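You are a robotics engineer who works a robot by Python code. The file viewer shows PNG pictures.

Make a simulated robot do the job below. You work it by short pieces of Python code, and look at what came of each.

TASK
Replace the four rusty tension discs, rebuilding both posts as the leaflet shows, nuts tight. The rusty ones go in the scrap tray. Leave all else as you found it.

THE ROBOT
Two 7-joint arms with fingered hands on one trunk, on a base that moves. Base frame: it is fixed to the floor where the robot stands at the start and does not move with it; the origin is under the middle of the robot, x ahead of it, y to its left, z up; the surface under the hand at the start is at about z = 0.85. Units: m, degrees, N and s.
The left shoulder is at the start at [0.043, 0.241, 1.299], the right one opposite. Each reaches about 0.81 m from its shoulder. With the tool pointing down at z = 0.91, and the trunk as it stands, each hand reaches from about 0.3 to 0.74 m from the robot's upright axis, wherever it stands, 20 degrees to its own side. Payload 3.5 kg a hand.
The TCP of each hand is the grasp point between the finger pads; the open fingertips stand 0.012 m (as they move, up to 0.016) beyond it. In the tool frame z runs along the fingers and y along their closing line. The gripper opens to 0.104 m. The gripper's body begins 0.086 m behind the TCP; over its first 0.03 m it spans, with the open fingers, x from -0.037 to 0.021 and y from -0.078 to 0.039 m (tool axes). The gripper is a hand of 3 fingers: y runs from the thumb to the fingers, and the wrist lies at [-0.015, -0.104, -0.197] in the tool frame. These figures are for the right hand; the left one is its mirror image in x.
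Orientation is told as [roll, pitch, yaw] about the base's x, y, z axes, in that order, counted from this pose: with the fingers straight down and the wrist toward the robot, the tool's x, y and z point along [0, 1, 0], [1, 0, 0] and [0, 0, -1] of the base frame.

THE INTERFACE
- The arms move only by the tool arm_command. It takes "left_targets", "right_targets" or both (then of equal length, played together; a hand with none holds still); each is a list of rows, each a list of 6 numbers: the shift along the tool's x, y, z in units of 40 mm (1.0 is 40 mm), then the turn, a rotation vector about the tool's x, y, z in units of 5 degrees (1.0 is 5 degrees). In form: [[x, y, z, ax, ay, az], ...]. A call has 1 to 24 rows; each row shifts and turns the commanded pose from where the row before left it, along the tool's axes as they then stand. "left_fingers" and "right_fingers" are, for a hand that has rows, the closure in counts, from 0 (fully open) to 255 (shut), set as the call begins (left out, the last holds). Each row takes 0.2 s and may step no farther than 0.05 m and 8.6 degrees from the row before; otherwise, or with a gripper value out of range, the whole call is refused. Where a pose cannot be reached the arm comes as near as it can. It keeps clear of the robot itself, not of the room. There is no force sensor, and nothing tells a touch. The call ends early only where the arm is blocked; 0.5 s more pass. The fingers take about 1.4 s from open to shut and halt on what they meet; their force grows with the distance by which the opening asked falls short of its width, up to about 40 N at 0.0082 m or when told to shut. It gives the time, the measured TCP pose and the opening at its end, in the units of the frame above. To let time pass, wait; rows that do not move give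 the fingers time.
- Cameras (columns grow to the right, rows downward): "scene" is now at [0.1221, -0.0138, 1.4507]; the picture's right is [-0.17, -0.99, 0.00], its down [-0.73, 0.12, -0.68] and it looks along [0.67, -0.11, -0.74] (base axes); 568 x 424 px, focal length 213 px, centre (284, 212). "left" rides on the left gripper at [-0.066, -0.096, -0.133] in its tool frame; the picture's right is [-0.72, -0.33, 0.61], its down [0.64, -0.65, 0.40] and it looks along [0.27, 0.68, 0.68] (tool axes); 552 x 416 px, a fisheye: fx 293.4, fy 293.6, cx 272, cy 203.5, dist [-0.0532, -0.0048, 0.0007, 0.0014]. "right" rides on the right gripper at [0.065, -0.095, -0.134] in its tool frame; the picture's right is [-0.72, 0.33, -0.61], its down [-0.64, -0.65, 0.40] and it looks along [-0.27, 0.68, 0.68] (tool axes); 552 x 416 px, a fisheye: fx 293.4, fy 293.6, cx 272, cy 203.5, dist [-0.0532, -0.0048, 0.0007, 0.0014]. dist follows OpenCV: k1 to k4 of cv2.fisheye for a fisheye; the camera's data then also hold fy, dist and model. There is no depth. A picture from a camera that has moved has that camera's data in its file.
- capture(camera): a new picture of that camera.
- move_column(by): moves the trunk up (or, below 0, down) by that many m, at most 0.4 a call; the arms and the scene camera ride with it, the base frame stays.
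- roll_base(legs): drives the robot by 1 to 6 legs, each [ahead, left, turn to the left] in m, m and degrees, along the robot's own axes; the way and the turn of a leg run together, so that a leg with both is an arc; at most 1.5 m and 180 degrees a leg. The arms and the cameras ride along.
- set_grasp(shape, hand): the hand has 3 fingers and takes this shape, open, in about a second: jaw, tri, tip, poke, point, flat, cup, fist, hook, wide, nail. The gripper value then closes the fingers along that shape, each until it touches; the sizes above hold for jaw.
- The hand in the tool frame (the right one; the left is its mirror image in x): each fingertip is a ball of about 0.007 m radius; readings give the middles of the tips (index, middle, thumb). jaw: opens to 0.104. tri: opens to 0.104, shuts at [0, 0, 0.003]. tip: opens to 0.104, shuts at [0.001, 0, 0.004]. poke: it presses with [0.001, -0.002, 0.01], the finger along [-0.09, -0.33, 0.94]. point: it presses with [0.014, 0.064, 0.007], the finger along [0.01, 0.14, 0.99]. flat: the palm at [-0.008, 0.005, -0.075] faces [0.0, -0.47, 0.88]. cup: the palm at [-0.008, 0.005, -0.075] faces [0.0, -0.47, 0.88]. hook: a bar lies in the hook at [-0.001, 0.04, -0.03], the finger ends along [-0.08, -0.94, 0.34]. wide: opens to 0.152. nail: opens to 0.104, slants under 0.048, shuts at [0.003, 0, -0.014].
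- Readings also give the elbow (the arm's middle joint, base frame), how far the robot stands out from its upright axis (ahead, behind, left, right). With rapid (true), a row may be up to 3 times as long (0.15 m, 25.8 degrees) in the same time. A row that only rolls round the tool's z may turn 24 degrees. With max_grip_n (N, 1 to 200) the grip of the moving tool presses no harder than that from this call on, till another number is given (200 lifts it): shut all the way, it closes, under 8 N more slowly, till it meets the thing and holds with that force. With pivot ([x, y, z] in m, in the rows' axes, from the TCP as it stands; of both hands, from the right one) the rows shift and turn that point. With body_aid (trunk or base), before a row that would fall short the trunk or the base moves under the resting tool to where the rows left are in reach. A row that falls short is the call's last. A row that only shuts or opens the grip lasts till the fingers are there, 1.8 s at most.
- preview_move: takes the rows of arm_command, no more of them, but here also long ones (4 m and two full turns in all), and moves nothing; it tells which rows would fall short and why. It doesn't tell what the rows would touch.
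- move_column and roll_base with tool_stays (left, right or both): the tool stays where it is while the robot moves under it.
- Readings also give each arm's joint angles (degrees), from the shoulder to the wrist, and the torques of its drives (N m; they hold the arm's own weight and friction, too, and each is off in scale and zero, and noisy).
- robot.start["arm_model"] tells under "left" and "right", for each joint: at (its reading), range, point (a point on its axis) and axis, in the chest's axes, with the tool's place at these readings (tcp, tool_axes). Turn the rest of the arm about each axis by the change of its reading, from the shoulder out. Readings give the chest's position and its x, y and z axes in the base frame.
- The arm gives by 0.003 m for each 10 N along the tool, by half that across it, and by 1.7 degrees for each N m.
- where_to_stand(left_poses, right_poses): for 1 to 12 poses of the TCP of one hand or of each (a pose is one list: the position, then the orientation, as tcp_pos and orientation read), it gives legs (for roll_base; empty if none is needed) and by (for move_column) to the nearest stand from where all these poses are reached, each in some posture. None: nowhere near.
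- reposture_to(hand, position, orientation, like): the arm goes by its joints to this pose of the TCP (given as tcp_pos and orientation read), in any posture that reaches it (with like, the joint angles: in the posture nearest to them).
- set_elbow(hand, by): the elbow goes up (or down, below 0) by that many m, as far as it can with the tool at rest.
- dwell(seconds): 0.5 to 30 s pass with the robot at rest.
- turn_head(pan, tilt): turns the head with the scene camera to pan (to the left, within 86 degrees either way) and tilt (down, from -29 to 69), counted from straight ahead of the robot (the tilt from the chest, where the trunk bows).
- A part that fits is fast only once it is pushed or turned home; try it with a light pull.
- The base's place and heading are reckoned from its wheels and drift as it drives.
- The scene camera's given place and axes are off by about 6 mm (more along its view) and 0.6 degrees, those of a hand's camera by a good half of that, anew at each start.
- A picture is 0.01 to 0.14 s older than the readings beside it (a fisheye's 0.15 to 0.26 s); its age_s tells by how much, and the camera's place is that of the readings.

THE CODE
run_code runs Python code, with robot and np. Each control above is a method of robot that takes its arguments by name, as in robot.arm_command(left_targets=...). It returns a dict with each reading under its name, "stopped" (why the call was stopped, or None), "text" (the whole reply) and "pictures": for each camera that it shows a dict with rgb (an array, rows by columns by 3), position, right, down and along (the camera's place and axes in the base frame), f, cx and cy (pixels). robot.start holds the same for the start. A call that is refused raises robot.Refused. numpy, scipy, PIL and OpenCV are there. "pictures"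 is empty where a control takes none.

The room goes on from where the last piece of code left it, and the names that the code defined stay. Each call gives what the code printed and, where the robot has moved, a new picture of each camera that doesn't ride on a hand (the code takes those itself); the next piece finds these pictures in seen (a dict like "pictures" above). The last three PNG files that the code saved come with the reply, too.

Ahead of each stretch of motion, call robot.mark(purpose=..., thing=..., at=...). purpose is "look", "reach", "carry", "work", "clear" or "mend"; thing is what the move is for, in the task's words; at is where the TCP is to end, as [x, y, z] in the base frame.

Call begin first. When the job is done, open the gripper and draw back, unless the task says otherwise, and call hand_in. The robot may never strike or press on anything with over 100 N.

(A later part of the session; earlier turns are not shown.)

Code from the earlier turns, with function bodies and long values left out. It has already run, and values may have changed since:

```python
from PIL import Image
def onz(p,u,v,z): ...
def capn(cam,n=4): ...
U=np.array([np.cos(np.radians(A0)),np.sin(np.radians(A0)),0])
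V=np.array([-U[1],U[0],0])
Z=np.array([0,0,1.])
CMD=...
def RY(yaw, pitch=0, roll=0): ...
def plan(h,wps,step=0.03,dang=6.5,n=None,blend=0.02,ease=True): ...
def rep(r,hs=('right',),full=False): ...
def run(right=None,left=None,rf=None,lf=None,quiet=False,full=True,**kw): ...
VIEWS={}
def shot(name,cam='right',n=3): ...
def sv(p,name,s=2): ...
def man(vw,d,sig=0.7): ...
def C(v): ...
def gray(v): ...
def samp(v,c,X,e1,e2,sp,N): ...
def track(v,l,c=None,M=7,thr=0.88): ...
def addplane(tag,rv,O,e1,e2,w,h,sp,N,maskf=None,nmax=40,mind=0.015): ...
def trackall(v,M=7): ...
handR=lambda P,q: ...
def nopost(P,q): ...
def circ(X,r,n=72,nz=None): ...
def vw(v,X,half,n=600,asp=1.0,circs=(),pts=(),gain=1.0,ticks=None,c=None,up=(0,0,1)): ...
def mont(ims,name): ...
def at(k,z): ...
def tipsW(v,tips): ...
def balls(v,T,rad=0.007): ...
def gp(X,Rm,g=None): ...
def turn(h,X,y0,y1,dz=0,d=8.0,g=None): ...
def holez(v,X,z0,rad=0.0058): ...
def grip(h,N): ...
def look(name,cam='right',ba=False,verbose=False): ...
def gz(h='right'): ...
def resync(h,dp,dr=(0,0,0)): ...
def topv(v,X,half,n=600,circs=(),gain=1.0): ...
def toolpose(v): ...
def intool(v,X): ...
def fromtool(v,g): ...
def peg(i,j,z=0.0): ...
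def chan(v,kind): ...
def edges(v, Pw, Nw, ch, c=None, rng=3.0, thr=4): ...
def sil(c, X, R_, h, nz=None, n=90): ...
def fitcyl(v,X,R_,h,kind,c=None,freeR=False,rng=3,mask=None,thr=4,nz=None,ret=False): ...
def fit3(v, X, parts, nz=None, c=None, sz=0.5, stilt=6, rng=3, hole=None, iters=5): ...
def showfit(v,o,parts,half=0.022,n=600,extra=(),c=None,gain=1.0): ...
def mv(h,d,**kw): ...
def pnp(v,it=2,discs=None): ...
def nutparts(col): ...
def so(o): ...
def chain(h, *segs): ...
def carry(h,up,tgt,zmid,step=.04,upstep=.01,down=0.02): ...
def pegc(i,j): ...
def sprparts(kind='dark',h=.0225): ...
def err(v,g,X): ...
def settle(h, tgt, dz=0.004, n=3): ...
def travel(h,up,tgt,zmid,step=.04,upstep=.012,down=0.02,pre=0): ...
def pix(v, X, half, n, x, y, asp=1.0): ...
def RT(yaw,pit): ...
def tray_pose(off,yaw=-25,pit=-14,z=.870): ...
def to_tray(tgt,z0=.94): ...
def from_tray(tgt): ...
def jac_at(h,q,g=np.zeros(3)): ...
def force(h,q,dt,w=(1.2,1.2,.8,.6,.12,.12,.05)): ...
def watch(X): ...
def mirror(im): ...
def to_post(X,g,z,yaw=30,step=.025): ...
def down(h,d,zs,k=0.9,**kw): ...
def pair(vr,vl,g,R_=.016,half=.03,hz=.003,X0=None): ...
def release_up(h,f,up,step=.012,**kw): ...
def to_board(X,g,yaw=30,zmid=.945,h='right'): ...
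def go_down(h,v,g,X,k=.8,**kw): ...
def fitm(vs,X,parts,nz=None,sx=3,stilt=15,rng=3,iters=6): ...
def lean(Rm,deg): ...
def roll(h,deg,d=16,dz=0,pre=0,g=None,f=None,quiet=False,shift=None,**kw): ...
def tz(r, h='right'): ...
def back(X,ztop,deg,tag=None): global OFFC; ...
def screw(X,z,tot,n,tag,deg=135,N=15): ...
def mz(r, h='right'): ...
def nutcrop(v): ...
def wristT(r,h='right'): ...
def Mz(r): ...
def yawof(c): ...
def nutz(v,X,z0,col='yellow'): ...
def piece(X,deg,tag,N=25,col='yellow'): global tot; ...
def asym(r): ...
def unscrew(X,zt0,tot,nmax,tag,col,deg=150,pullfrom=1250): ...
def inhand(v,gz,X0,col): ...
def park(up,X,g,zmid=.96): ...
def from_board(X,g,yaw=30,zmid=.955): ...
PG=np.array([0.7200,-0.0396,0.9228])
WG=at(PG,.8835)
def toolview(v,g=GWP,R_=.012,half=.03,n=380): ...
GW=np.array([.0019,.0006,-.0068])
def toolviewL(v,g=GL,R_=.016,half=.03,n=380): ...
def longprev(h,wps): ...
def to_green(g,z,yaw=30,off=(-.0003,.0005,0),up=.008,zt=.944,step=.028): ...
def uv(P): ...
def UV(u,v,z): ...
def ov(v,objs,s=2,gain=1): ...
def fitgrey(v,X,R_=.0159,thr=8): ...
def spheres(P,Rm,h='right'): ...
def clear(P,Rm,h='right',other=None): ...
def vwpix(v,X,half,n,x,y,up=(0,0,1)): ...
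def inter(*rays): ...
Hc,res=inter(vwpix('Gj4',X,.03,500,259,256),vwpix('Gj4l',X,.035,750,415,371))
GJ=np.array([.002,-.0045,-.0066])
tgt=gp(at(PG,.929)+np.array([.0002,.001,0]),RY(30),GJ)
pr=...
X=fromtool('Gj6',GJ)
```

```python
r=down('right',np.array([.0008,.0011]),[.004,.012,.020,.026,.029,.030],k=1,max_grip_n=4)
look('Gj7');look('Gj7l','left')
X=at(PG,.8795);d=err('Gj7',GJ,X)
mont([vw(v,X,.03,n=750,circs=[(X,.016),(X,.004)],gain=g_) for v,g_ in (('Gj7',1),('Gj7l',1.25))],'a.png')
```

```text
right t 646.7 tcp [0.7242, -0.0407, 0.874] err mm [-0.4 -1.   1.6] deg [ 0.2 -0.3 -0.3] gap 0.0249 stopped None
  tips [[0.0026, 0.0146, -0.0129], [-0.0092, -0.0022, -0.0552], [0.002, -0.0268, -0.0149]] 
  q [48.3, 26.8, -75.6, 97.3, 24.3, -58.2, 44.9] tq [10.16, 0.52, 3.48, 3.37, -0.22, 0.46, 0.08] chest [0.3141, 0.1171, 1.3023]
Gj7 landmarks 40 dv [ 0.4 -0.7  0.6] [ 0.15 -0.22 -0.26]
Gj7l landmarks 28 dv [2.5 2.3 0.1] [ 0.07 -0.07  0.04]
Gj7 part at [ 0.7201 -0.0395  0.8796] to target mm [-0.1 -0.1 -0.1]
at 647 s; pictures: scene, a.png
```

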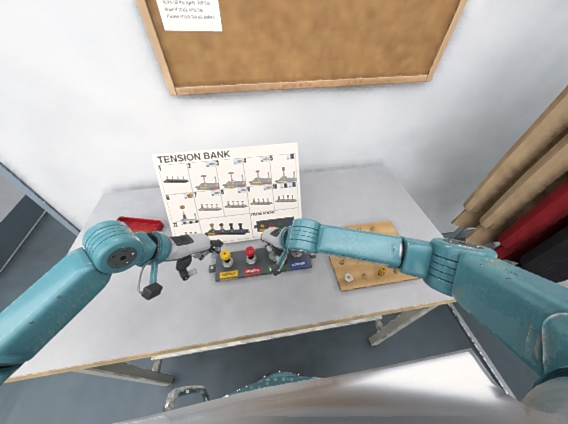

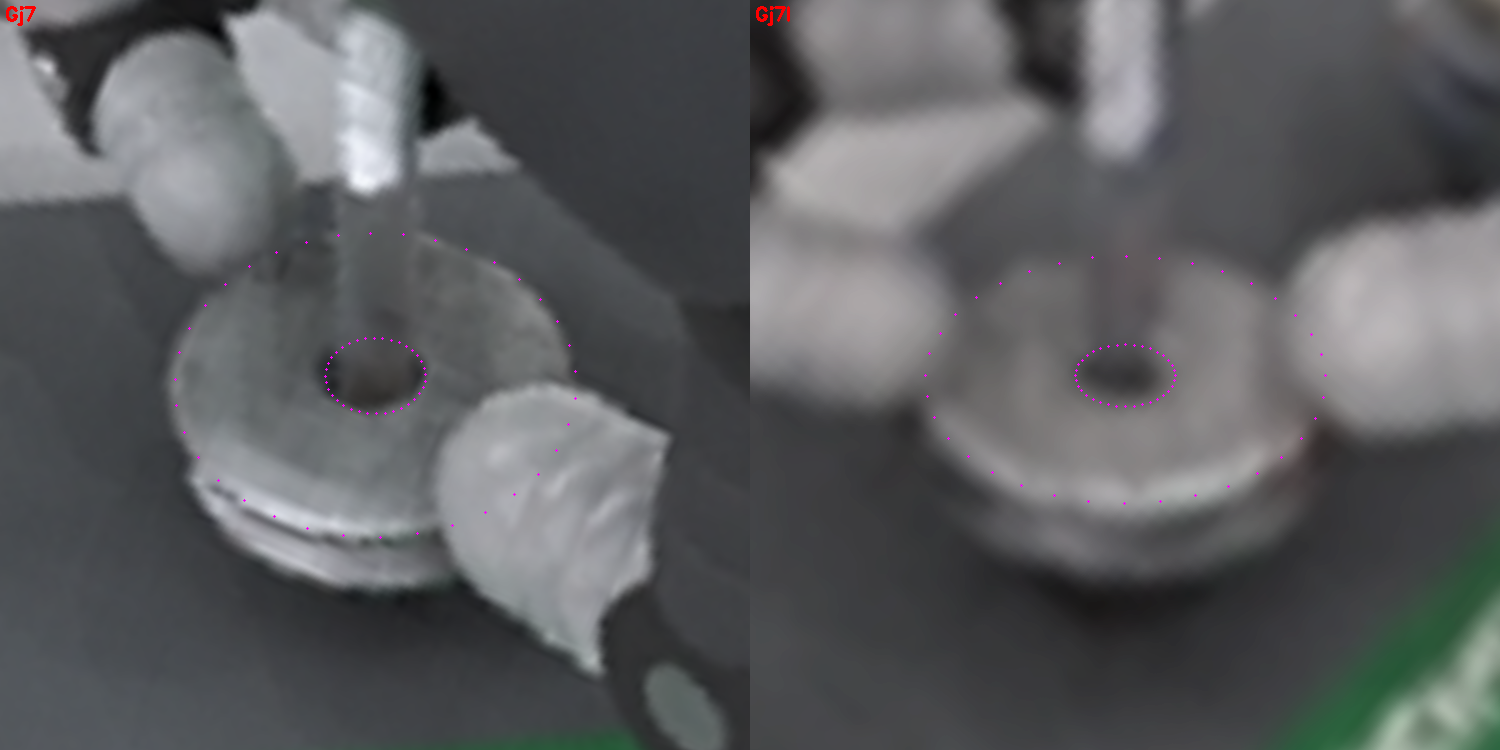

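```python
robot.mark(purpose='clear',thing='new tension disc (dome down)',at=[float(x) for x in at(CMD['right'][0],.925)])
r=release_up('right',142,.053,max_grip_n=20)
look('Gj8');look('Gj8l','left')
XW=peg(0,0,.870);GWP2=np.array([.0018,-.0005,-.0092])
robot.mark(purpose='reach',thing='washer of the green post',at=[float(x) for x in gp(XW,RY(30),GWP2)[0]])
r=run(right=to_board(XW+.011*Z,GWP2),rf=168)
look('Gk1')
X=at(PG,.8795)
o=fitcyl('Gk1',XW,.012,.004,'steelwood',rng=3,thr=8);print(o,XW)
d=err('Gk1',GWP2,XW)
mont([vw('Gj8',X,.03,n=500,circs=[(X,.016),(X,.004)]),vw('Gj8l',X,.03,n=500,circs=[(X,.016),(X,.004)],gain=1.25),vw('Gk1',XW,.04,n=500,circs=[(XW,.012)])],'a.png')
```

```text
Gj8 landmarks 51 dv [-0.8 -1.3  0.1] [ 0.13 -0.29 -0.3 ]
Gj8l landmarks 29 dv [2.5 2.4 0.2] [ 0.06 -0.05  0.02]
right t 652.4 tcp [0.5662, -0.208, 0.8718] err mm [-2.   0.5  0. ] deg [ 0.2 -0.4 -0.3] gap 0.0352 stopped None
  tips [[0.0022, 0.0251, -0.013], [-0.0084, -0.0041, -0.0472], [0.001, -0.026, -0.0148]] 
  q [33.5, 69.0, -72.9, 121.9, 22.4, -37.7, 45.6] tq [5.89, 7.02, 2.44, 3.0, 0.01, 0.37, 0.07] chest [0.314, 0.1172, 1.3025]
Gk1 landmarks 13 dv [-1.3  1.2  0. ] [ 0.11 -0.27 -0.27]
(array([ 0.568, -0.207,  0.87 ]), 0.012, 74, 0.15260891346600158) [ 0.5673 -0.2069  0.87  ]
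Gk1 part at [ 0.5659 -0.2058  0.881 ] to target mm [  1.4  -1.1 -11. ]
at 652 s; pictures: scene, a.png
```

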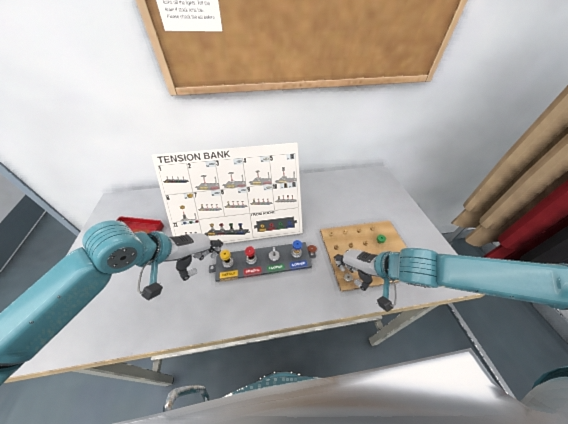

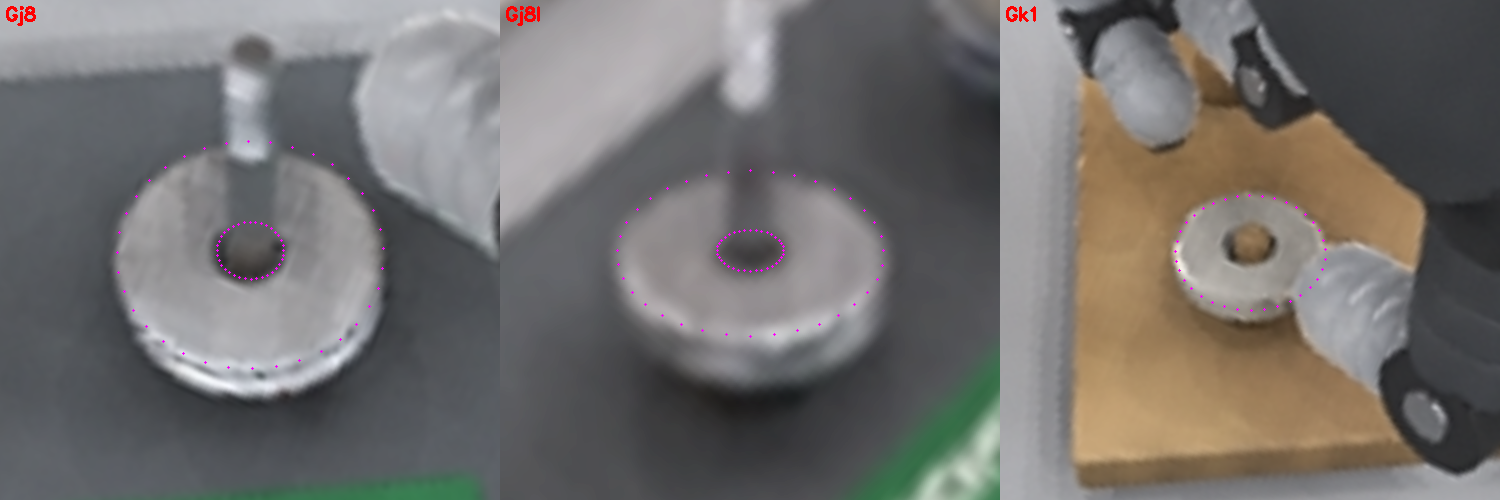

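```python
XW=np.array([.5678,-.207,.870])
r=go_down('right','Gk1',GWP2,XW+np.array([-.0005,0,0]),k=.85)
look('Gk2');d=err('Gk2',GWP2,XW)
mont([toolview('Gk2',GWP2,.012,n=600)],'a.png')
```

```text
Gk1 part at [ 0.5659 -0.2058  0.881 ] to target mm [  1.4  -1.2 -11. ]
right t 653.7 tcp [0.5691, -0.2093, 0.8609] err mm [-0.3  0.3  0.1] deg [ 0.1 -0.4 -0.3] gap 0.0352 stopped None
  tips [[0.0022, 0.0251, -0.013], [-0.0084, -0.0041, -0.0472], [0.001, -0.026, -0.0148]] 
  q [32.8, 67.9, -73.1, 119.9, 21.5, -36.7, 45.5] tq [5.36, 6.33, 2.6, 3.05, -0.12, 0.39, 0.06] chest [0.3141, 0.1171, 1.3025]
Gk2 landmarks 11 dv [-0.1 -0.1  1.1] [ 0.06 -0.34 -0.28]
Gk2 part at [ 0.5684 -0.208   0.8711] to target mm [-0.6  1.  -1.1]
at 654 s; pictures: scene, a.png
```

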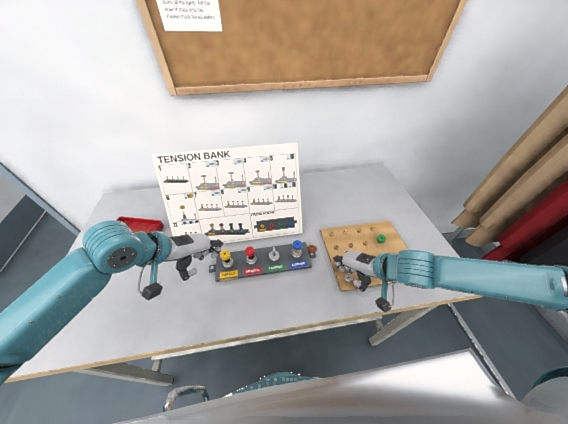

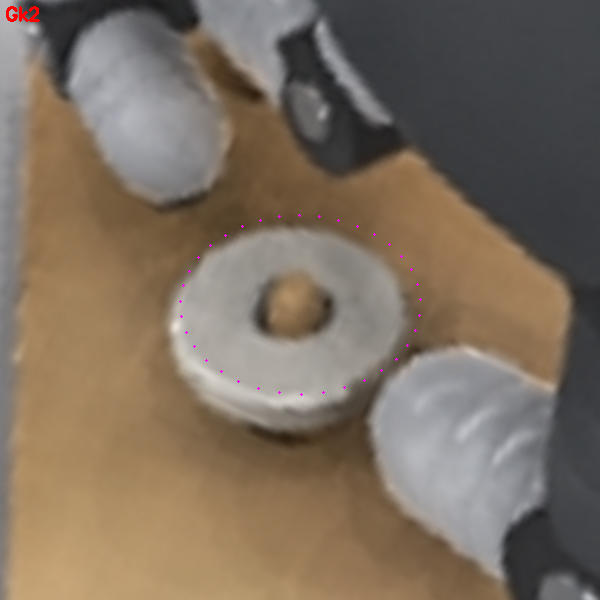

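```python
P,Rm=CMD['right'];P=P.copy();s=np.array([-.0003,.0014,-.001])
r=run(right=[(P+s,Rm)],quiet=True)
r=grip('right',3);rep(r,['right'],True)
robot.mark(purpose='carry',thing='washer of the green post',at=[float(x) for x in gp(WG,RY(30),GW)[0]])
P,Rm=CMD['right'];P=P.copy()
r=run(right=[(P+.002*Z,Rm),(P+.005*Z,Rm),(P+.008*Z,Rm)],max_grip_n=3)
look('Gk3')
mont([toolview(v,GW,.012,n=500) for v in ['Gw7','Gw8','Gk3']],'a.png')
```

```text
right t 655.5 tcp [0.5676, -0.2111, 0.8594] err mm [-1.5 -2.9 -0.4] deg [ 0.1 -0.4 -0.3] gap 0.0195 stopped None
  tips [[0.0024, 0.0153, -0.0139], [-0.0092, -0.0045, -0.0489], [0.0012, -0.0194, -0.0148]] 
  q [32.5, 67.9, -73.0, 119.9, 21.2, -36.7, 45.8] tq [5.33, 6.14, 2.41, 2.99, -0.06, 0.32, 0.08] chest [0.3141, 0.1171, 1.3025]
right t 656.6 tcp [0.5669, -0.2096, 0.8674] err mm [-2.2 -1.4 -0.4] deg [ 0.2 -0.3 -0.3] gap 0.0172 stopped None
  tips [[0.0028, 0.0156, -0.0125], [-0.009, -0.0036, -0.0519], [0.0012, -0.0194, -0.0148]] 
  q [33.0, 68.5, -72.8, 121.2, 22.0, -37.4, 45.6] tq [6.05, 7.07, 2.58, 3.36, 0.09, 0.24, 0.05] chest [0.314, 0.1171, 1.3025]
Gk3 landmarks 12 dv [-1.6 -0.4 -1.2] [ 0.01 -0.31 -0.31]
at 657 s; pictures: scene, a.png
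```

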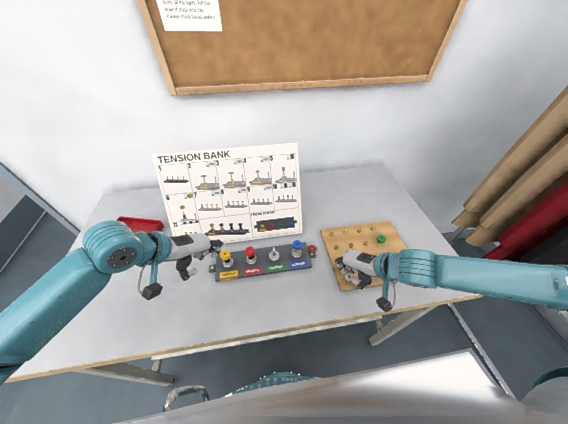

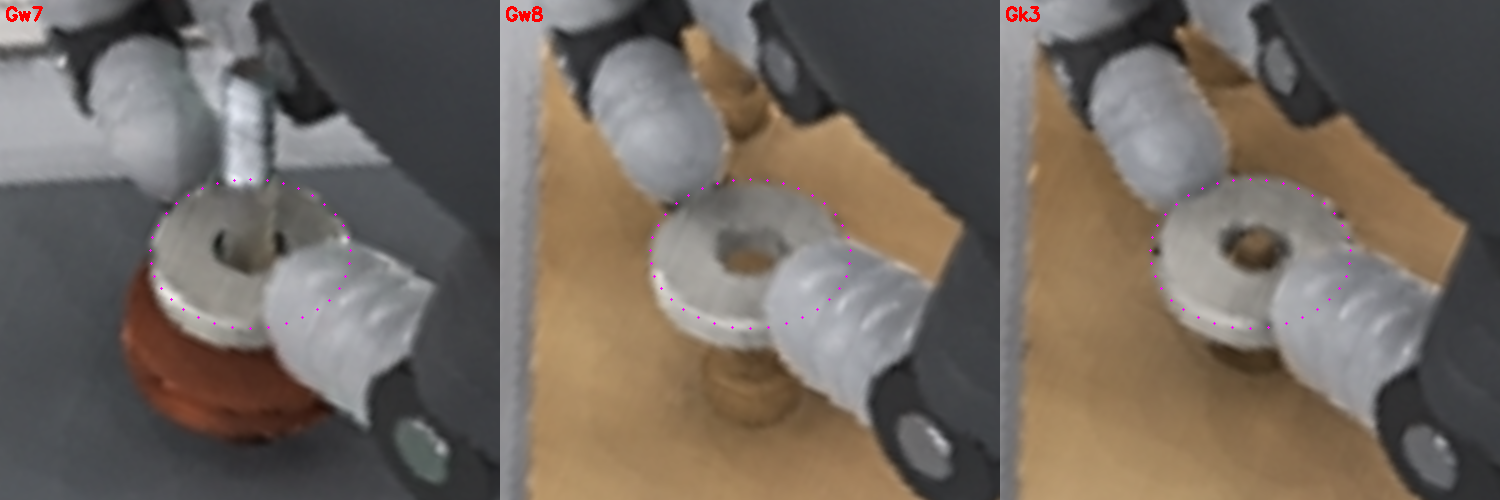

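```python
GW2=np.array([.0019,-.0005,-.0078])
pr=to_green(GW2,.9295,off=(.0002,.0006,0),up=.006);print(len(pr),np.min([clear(*p_,other=CMD['left'])[:4] for p_ in pr],0))
r=run(right=pr,max_grip_n=3)
look('Gk4');look('Gk4l','left')
d=err('Gk4',GW2,at(PG,.9295))
X=fromtool('Gk4',GW2)
mont([vw(v,X,.03,n=750,circs=[(X,.012),(X,.004),(at(PG,.917),.002),(at(PG,.905),.003)],gain=g_) for v,g_ in (('Gk4',1),('Gk4l',1.25))],'a.png')
```

```text
18 [ 13  66  27 107]
right t 660.5 tcp [0.7193, -0.0426, 0.9219] err mm [-1.8 -1.9  0.2] deg [ 0.1 -0.2 -0.3] gap 0.0003 stopped None
  tips [[0.0041, 0.0037, -0.0141], [-0.0089, -0.0032, -0.0528], [0.0029, -0.0076, -0.0152]] 
  q [52.1, 29.1, -74.0, 105.1, 28.6, -65.2, 45.5] tq [10.55, 1.1, 3.45, 3.34, -0.15, 0.32, 0.07] chest [0.314, 0.1172, 1.3026]
Gk4 landmarks 51 dv [-1.1 -1.3  0.1] [ 0.14 -0.11 -0.26]
Gk4l landmarks 29 dv [2.5 2.2 0.2] [ 0.05 -0.05  0.01]
Gk4 part at [ 0.7191 -0.0403  0.9296] to target mm [ 0.9  0.7 -0.1]
at 661 s; pictures: scene, a.png
```

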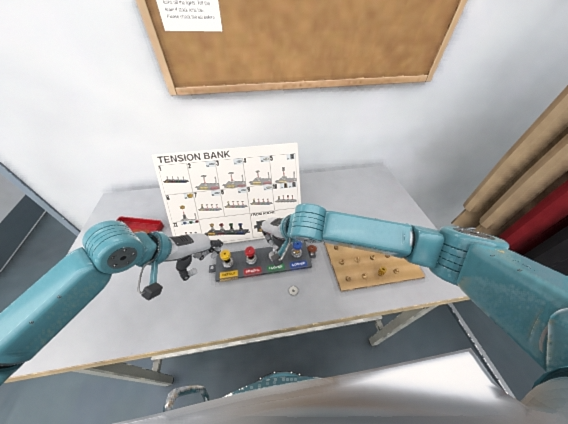

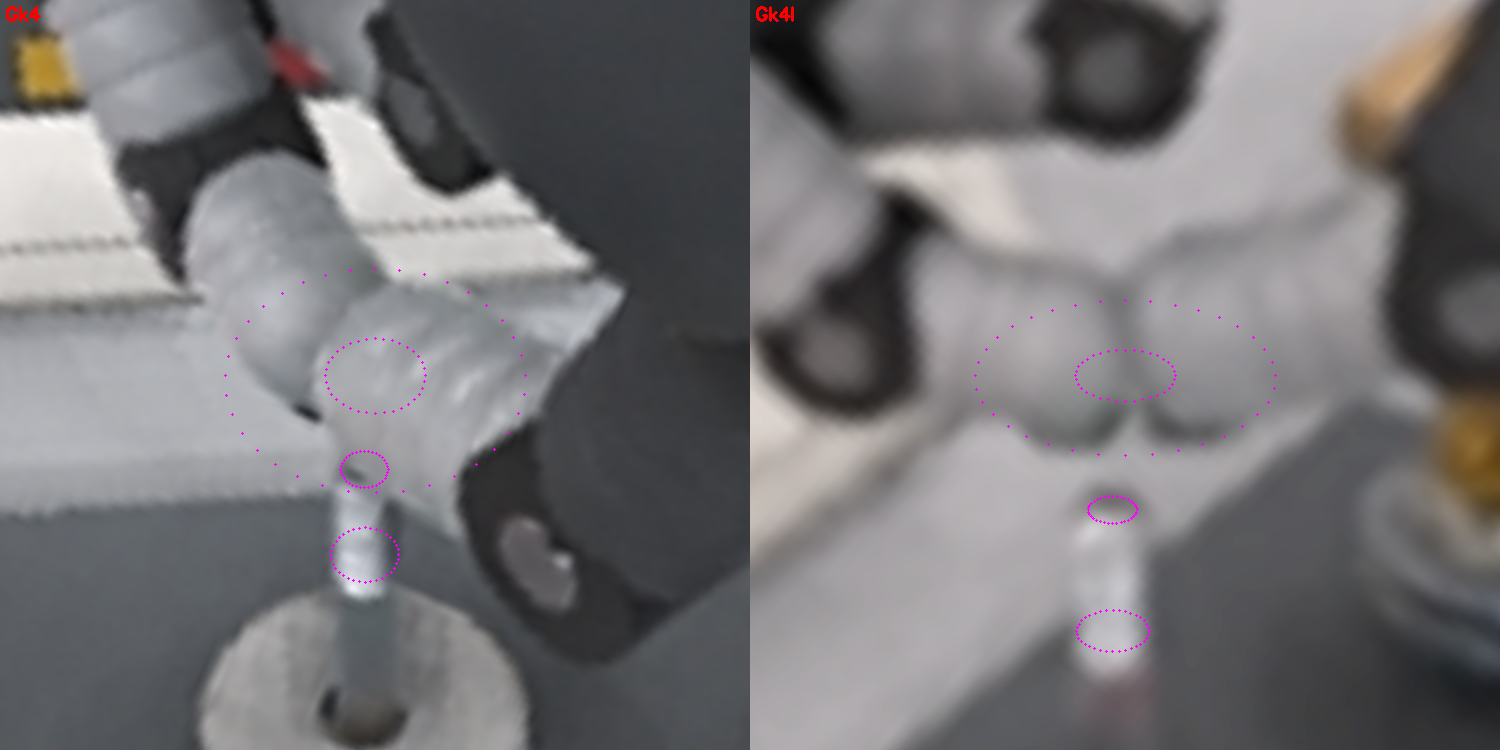

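```python
p=capn('scene',3);XS_=onz(p,293,291,.8525);print(XS_,uv(XS_))
sv(VIEWS['Gk4'],'b.png');mont([topv('Gk4',XS_,.05,n=600),topv('Gk4l',XS_,.05,n=600,gain=1.2)],'a.png')
```

```text
[ 0.6167 -0.05    0.8525] [-96.4 -38.5   4. ]
at 661 s; pictures: b.png, a.png
```

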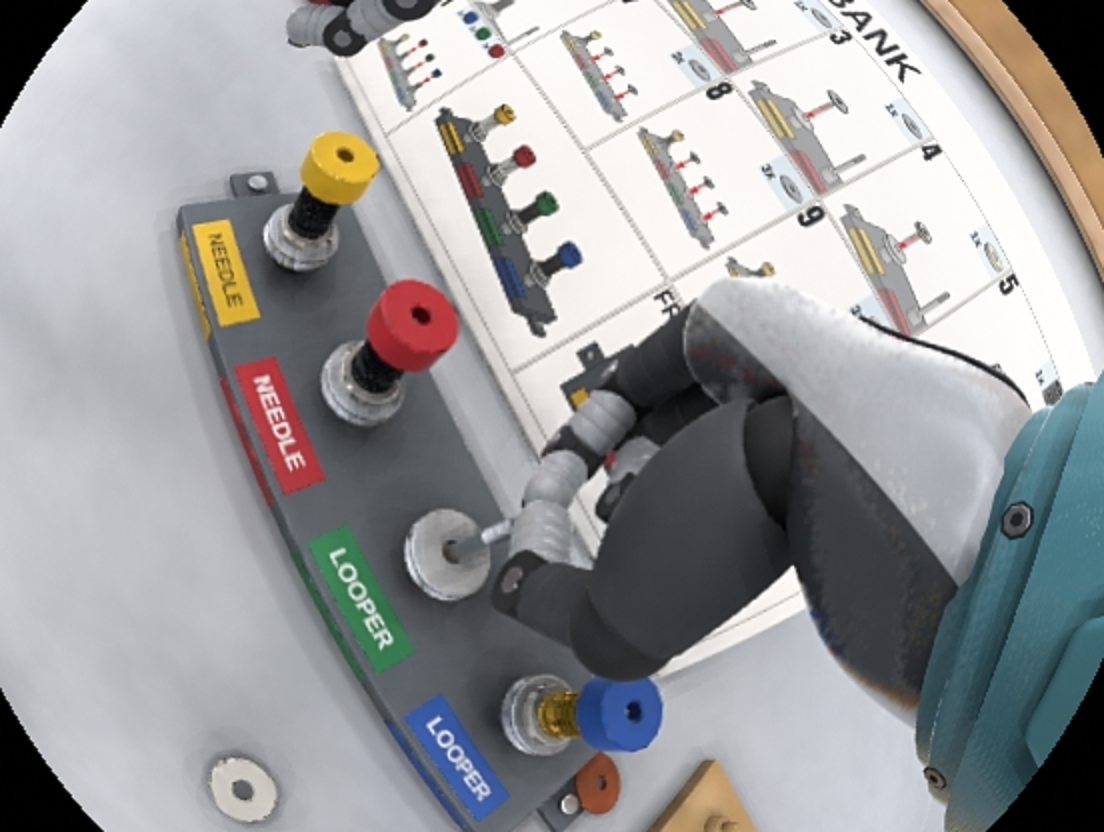

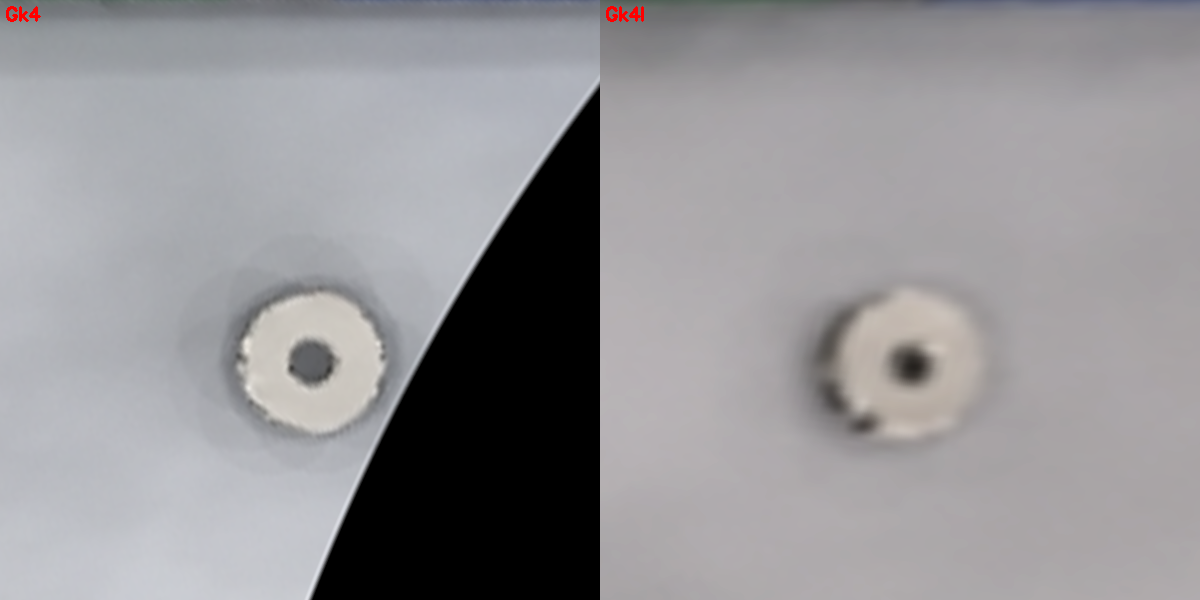

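```python
XW=at(XS_-.0105*U-.002*V,.8525);GWP3=np.array([.0018,-.0006,-.0078])
t=gp(XW+.010*Z,RY(30),GWP3);P=CMD['right'][0].copy()
robot.mark(purpose='mend',thing='dropped washer of the green post',at=[float(x) for x in gp(XW,RY(30),GWP3)[0]])
pr=chain('right',lambda:plan('right',[(at(P-.01*U,.936),None),(at(t[0]+.012*U+.004*V,.928),None),(t[0]+.02*Z,None),(t[0]+.005*Z,None)],step=.028,blend=.025),lambda:settle('right',t,.005))
print(len(pr),np.min([clear(*p_,other=CMD['left'])[:4] for p_ in pr],0))
r=run(right=pr,rf=168,max_grip_n=20)
look('Gl1')
Q,w=holez('Gl1',XW,.8525);print(uv(onz(C('Gl1'),*w,.8525)),uv(XW));o=fitcyl('Gl1',XW,.012,.004,'bright',rng=3,thr=6);print(o and uv(o[0]),o)
d=err('Gl1',GWP3,XW)
mont([vw('Gl1',XW,.035,n=750,circs=[(XW,.012),(XW,.004),(XW-.004*Z,.012)])],'a.png')
```

```text
12 [ 18  24  11 102]
right t 663.2 tcp [0.6057, -0.0515, 0.8554] err mm [-1.4 -0.8  0.7] deg [ 0.1 -0.2 -0.3] gap 0.0358 stopped None
  tips [[0.0018, 0.0251, -0.0137], [-0.009, -0.0029, -0.0471], [0.0021, -0.0259, -0.0157]] 
  q [36.3, 40.2, -78.9, 118.8, 9.9, -62.1, 54.9] tq [6.9, 2.6, 2.26, 3.66, -0.32, 0.27, 0.08] chest [0.314, 0.1172, 1.3024]
Gl1 landmarks 37 dv [ 0.  -1.3  1.5] [ 0.17 -0.12 -0.23]
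[-107.2  -40.5    4. ] [-106.9  -40.5    4. ]
[-107.6  -40.7    4. ] (array([ 0.6053, -0.0491,  0.8525]), 0.012, 44, 0.2663919898382783)
Gl1 part at [ 0.6061 -0.0504  0.864 ] to target mm [ -0.    1.3 -11.5]
at 663 s; pictures: scene, a.png
```

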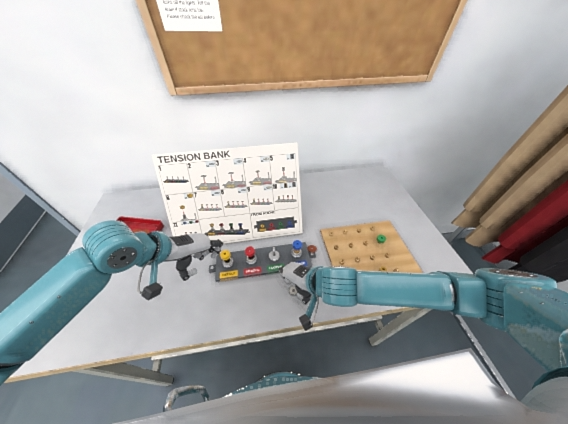

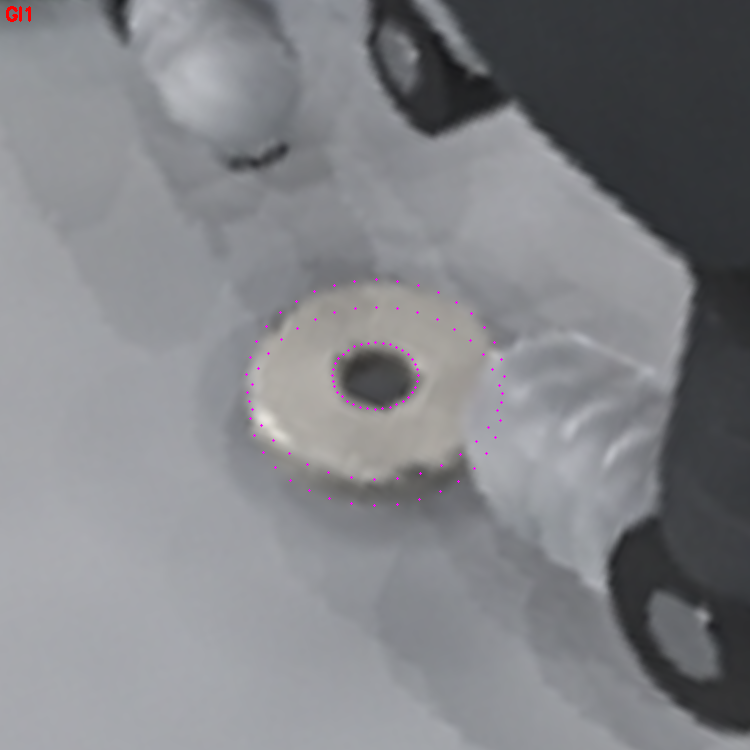

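```python
XW=np.array([.6057,-.0491,.8525]);GWP3=np.array([.0021,-.0004,-.0078])
r=go_down('right','Gl1',GWP3,XW+np.array([-.0008,.0002,0]),k=1)
look('Gl2');d=err('Gl2',GWP3,XW);print(intool('Gl2',XW))
mont([toolview('Gl2',GWP3,.012,n=600)],'a.png')
```

```text
Gl1 part at [ 0.6062 -0.05    0.864 ] to target mm [ -1.3   1.1 -11.5]
right t 664.5 tcp [0.6034, -0.0502, 0.8437] err mm [-2.4 -0.6  0.5] deg [ 0.1 -0.2 -0.3] gap 0.0358 stopped None
  tips [[0.0018, 0.0251, -0.0137], [-0.009, -0.0029, -0.0471], [0.0021, -0.0259, -0.0157]] 
  q [35.1, 39.5, -79.2, 116.9, 8.3, -60.6, 55.2] tq [6.81, 1.63, 1.89, 4.11, -0.33, 0.22, 0.07] chest [0.314, 0.1172, 1.3024]
Gl2 landmarks 36 dv [-0.6 -1.3  1.2] [ 0.19 -0.12 -0.23]
Gl2 part at [ 0.6043 -0.0489  0.8522] to target mm [ 1.4 -0.2  0.3]
[ 0.0016  0.0009 -0.0081]
at 665 s; pictures: scene, a.png
```

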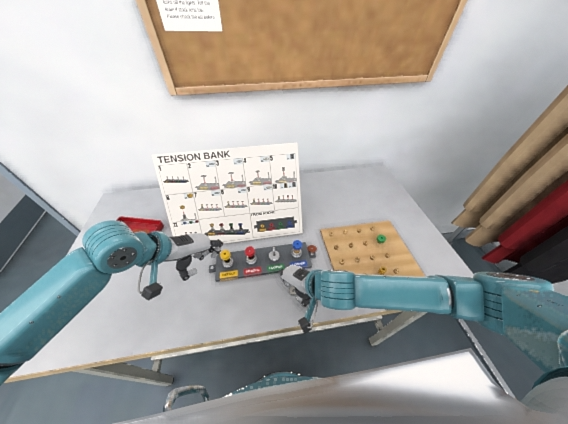

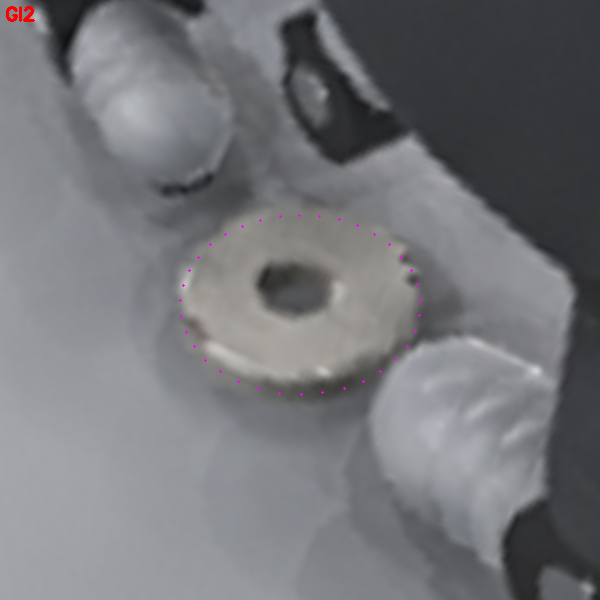

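```python
r=grip('right',4);rep(r,['right'],True)
shot('Gl3');pnp('Gl3')
robot.mark(purpose='carry',thing='washer of the green post',at=[float(x) for x in gp(WG,RY(30),GW)[0]])
P,Rm=CMD['right'];P=P.copy()
r=run(right=[(P+z*Z,Rm) for z in (.001,.002,.003,.005,.008,.010)],max_grip_n=4)
look('Gl4')
a=[toolview(v,GW,.012,n=500) for v in ['Gw8','Gk3','Gl3']];b=[toolview(v,GW,.012,n=500) for v in ['Rw10','Rw13','Gl4']]
Image.fromarray(np.vstack([np.hstack(a),np.hstack(b)])).save('a.png')
```

```text
right t 666.0 tcp [0.6039, -0.0511, 0.8458] err mm [-1.9 -1.5  2.6] deg [ 0.1 -0.2 -0.3] gap 0.0174 stopped None
  tips [[0.0032, 0.0166, -0.0125], [-0.0093, -0.0031, -0.0503], [0.0028, -0.0189, -0.0147]] 
  q [35.2, 39.5, -79.1, 117.1, 8.4, -60.8, 55.2] tq [7.32, 2.54, 1.93, 3.79, -0.13, 0.22, 0.05] chest [0.3137, 0.1171, 1.3025]
right t 667.6 tcp [0.6049, -0.0528, 0.8536] err mm [-0.9 -3.2  0.4] deg [ 0.1 -0.2 -0.3] gap 0.0164 stopped None
  tips [[0.0032, 0.0166, -0.0125], [-0.0093, -0.0027, -0.0546], [0.0014, -0.018, -0.0148]] 
  q [37.0, 40.3, -80.0, 118.9, 9.6, -62.0, 55.9] tq [7.87, 1.73, 2.23, 4.34, -0.18, 0.17, 0.06] chest [0.314, 0.1171, 1.3022]
Gl4 landmarks 36 dv [-0.2 -2.1  0.9] [ 0.19 -0.14 -0.25]
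at 668 s; pictures: scene, a.png
```

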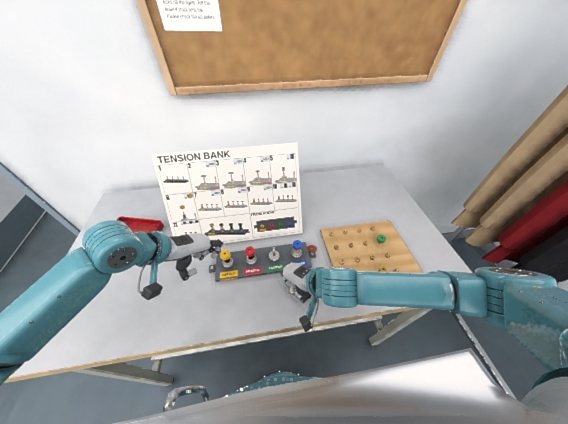

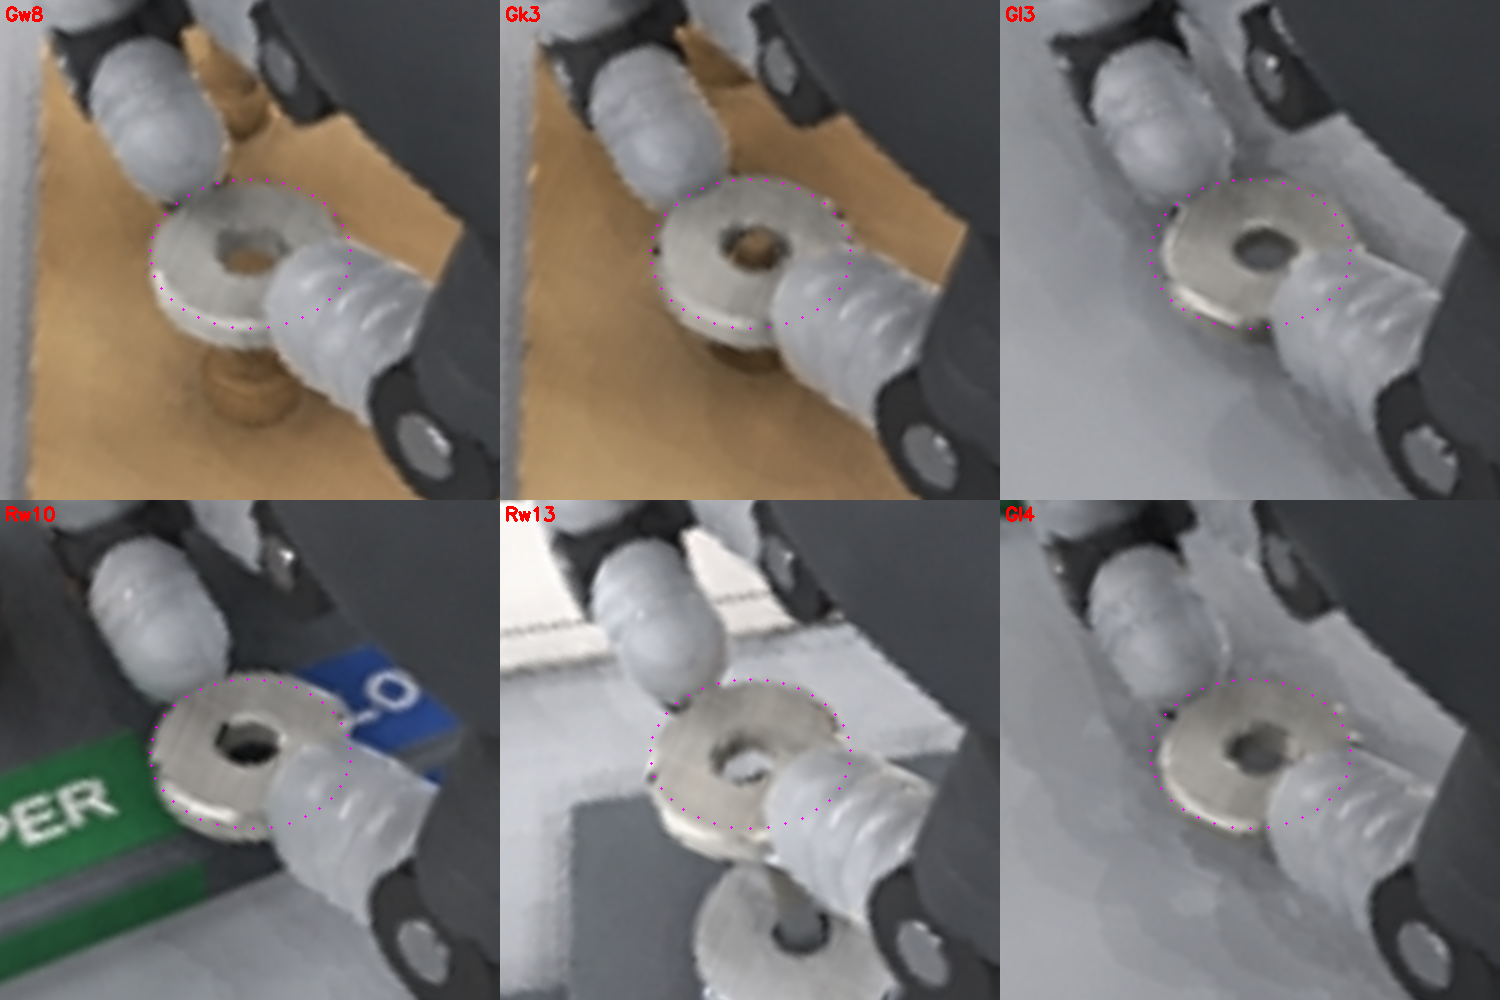

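```python
GW2=np.array([.0015,-.0005,-.0072])
tgt=gp(at(PG,.9285)+np.array([.0006,.001,0]),RY(30),GW2);P=CMD['right'][0].copy()
pr=chain('right',lambda:plan('right',[(UV(-98,-36,72),None),(UV(-40,-14,87),None),(at(tgt[0],.932),None),(tgt[0]+.005*Z,None)],step=.022,blend=.035),lambda:settle('right',tgt,.005))
print(len(pr),np.min([clear(*p_,other=CMD['left'])[:4] for p_ in pr],0))
r=run(right=pr,max_grip_n=4)
look('Gl5');look('Gl5l','left')
d=err('Gl5',GW2,at(PG,.9285))
X=fromtool('Gl5',GW2)
mont([vw(v,X,.03,n=750,circs=[(X,.012),(X,.004),(at(PG,.917),.002),(at(PG,.905),.003)],gain=g_) for v,g_ in (('Gl5',1),('Gl5l',1.25))],'a.png')
```

```text
14 [ 13  28  16 104]
right t 670.9 tcp [0.7201, -0.042, 0.9243] err mm [-1.3 -2.1  3. ] deg [ 0.1 -0.2 -0.3] gap 0.0002 stopped None
  tips [[0.0047, 0.0039, -0.014], [-0.0093, -0.0031, -0.0535], [0.0032, -0.0068, -0.0154]] 
  q [52.0, 28.9, -73.5, 105.0, 28.7, -65.5, 45.2] tq [10.89, 0.83, 3.61, 3.27, -0.16, 0.29, 0.09] chest [0.3127, 0.1188, 1.3008]
Gl5 landmarks 51 dv [-0.2 -1.5  1. ] [ 0.16 -0.11 -0.25]
Gl5l landmarks 29 dv [2.5 2.3 0.2] [ 0.06 -0.04  0.01]
Gl5 part at [ 0.7204 -0.0402  0.9295] to target mm [-0.4  0.6 -1. ]
at 671 s; pictures: scene, a.png
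```

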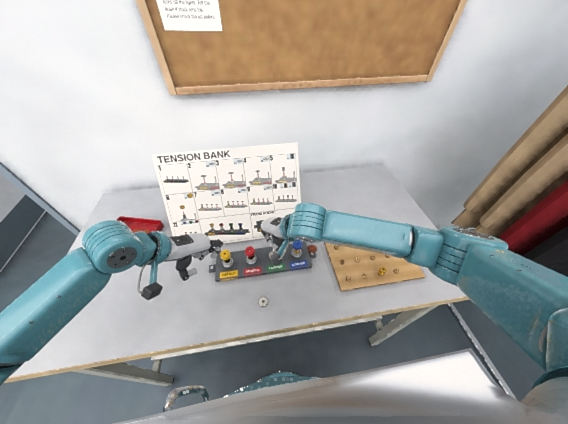

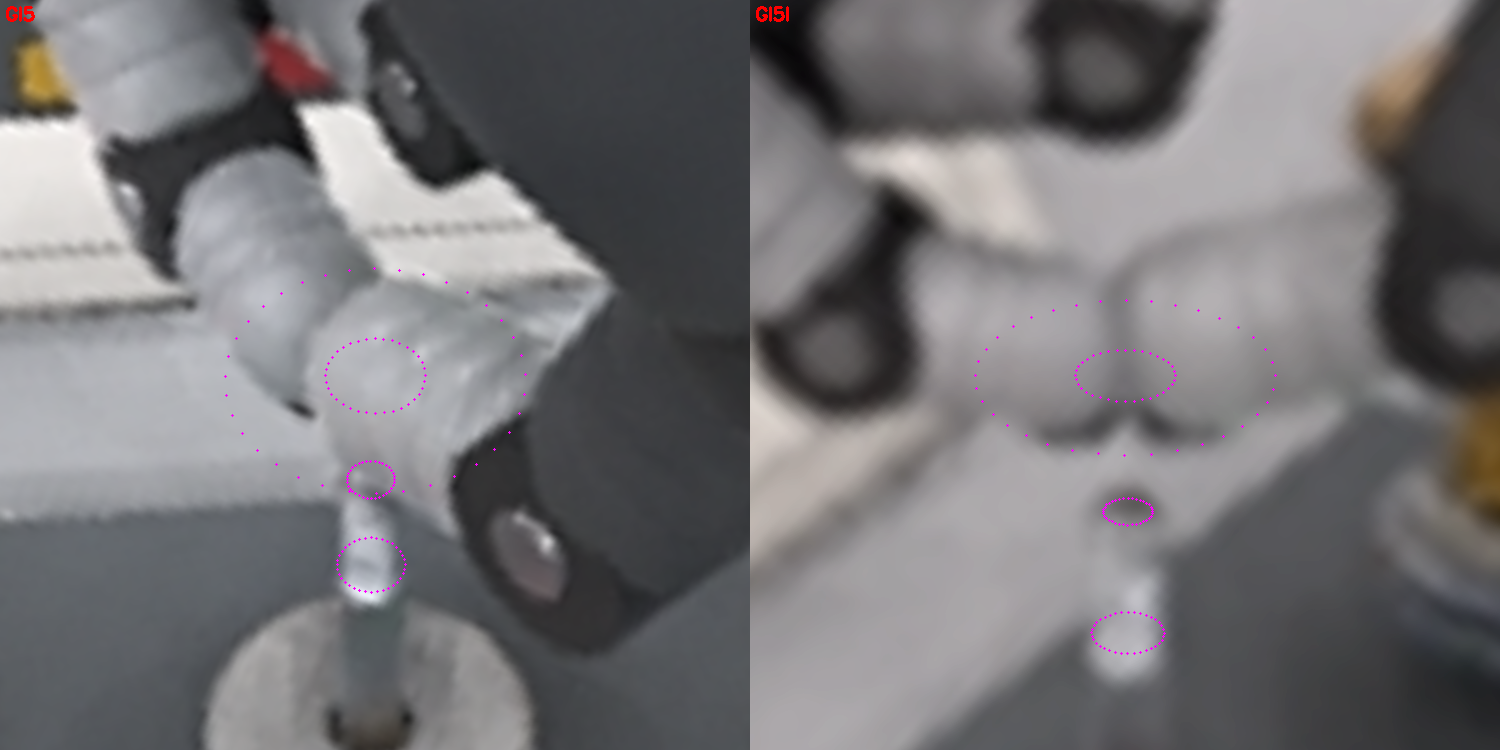

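```python
XW=onz(capn('scene',3),263,301,.8525)-.0105*U-.002*V
Q,w=holez('Gl5l',XW,.8525);XW=onz(C('Gl5l'),*w,.8525);print(uv(XW))
mont([topv('Gl5',XW,.04,n=500,circs=[(XW,.012)]),topv('Gl5l',XW,.04,n=500,gain=1.2,circs=[(XW,.012)])],'b.png')
a=[toolview(v,np.array([.002,0,-.0075]),.012,half=.021,n=380) for v in ['Rw9','Rw10','Rw11','Rw13']];b=[toolview(v,np.array([.002,0,-.0075]),.012,half=.021,n=380) for v in ['Gw6','Gw7','Gw8','Gw9']];c_=[toolview(v,np.array([.002,0,-.0075]),.012,half=.021,n=380) for v in ['Gk2','Gk3','Gl3','Gl4']]
Image.fromarray(np.vstack([np.hstack(a),np.hstack(b),np.hstack(c_)])).save('a.png')
```

```text
[-124.7   47.2    4. ]
at 671 s; pictures: b.png, a.png
```

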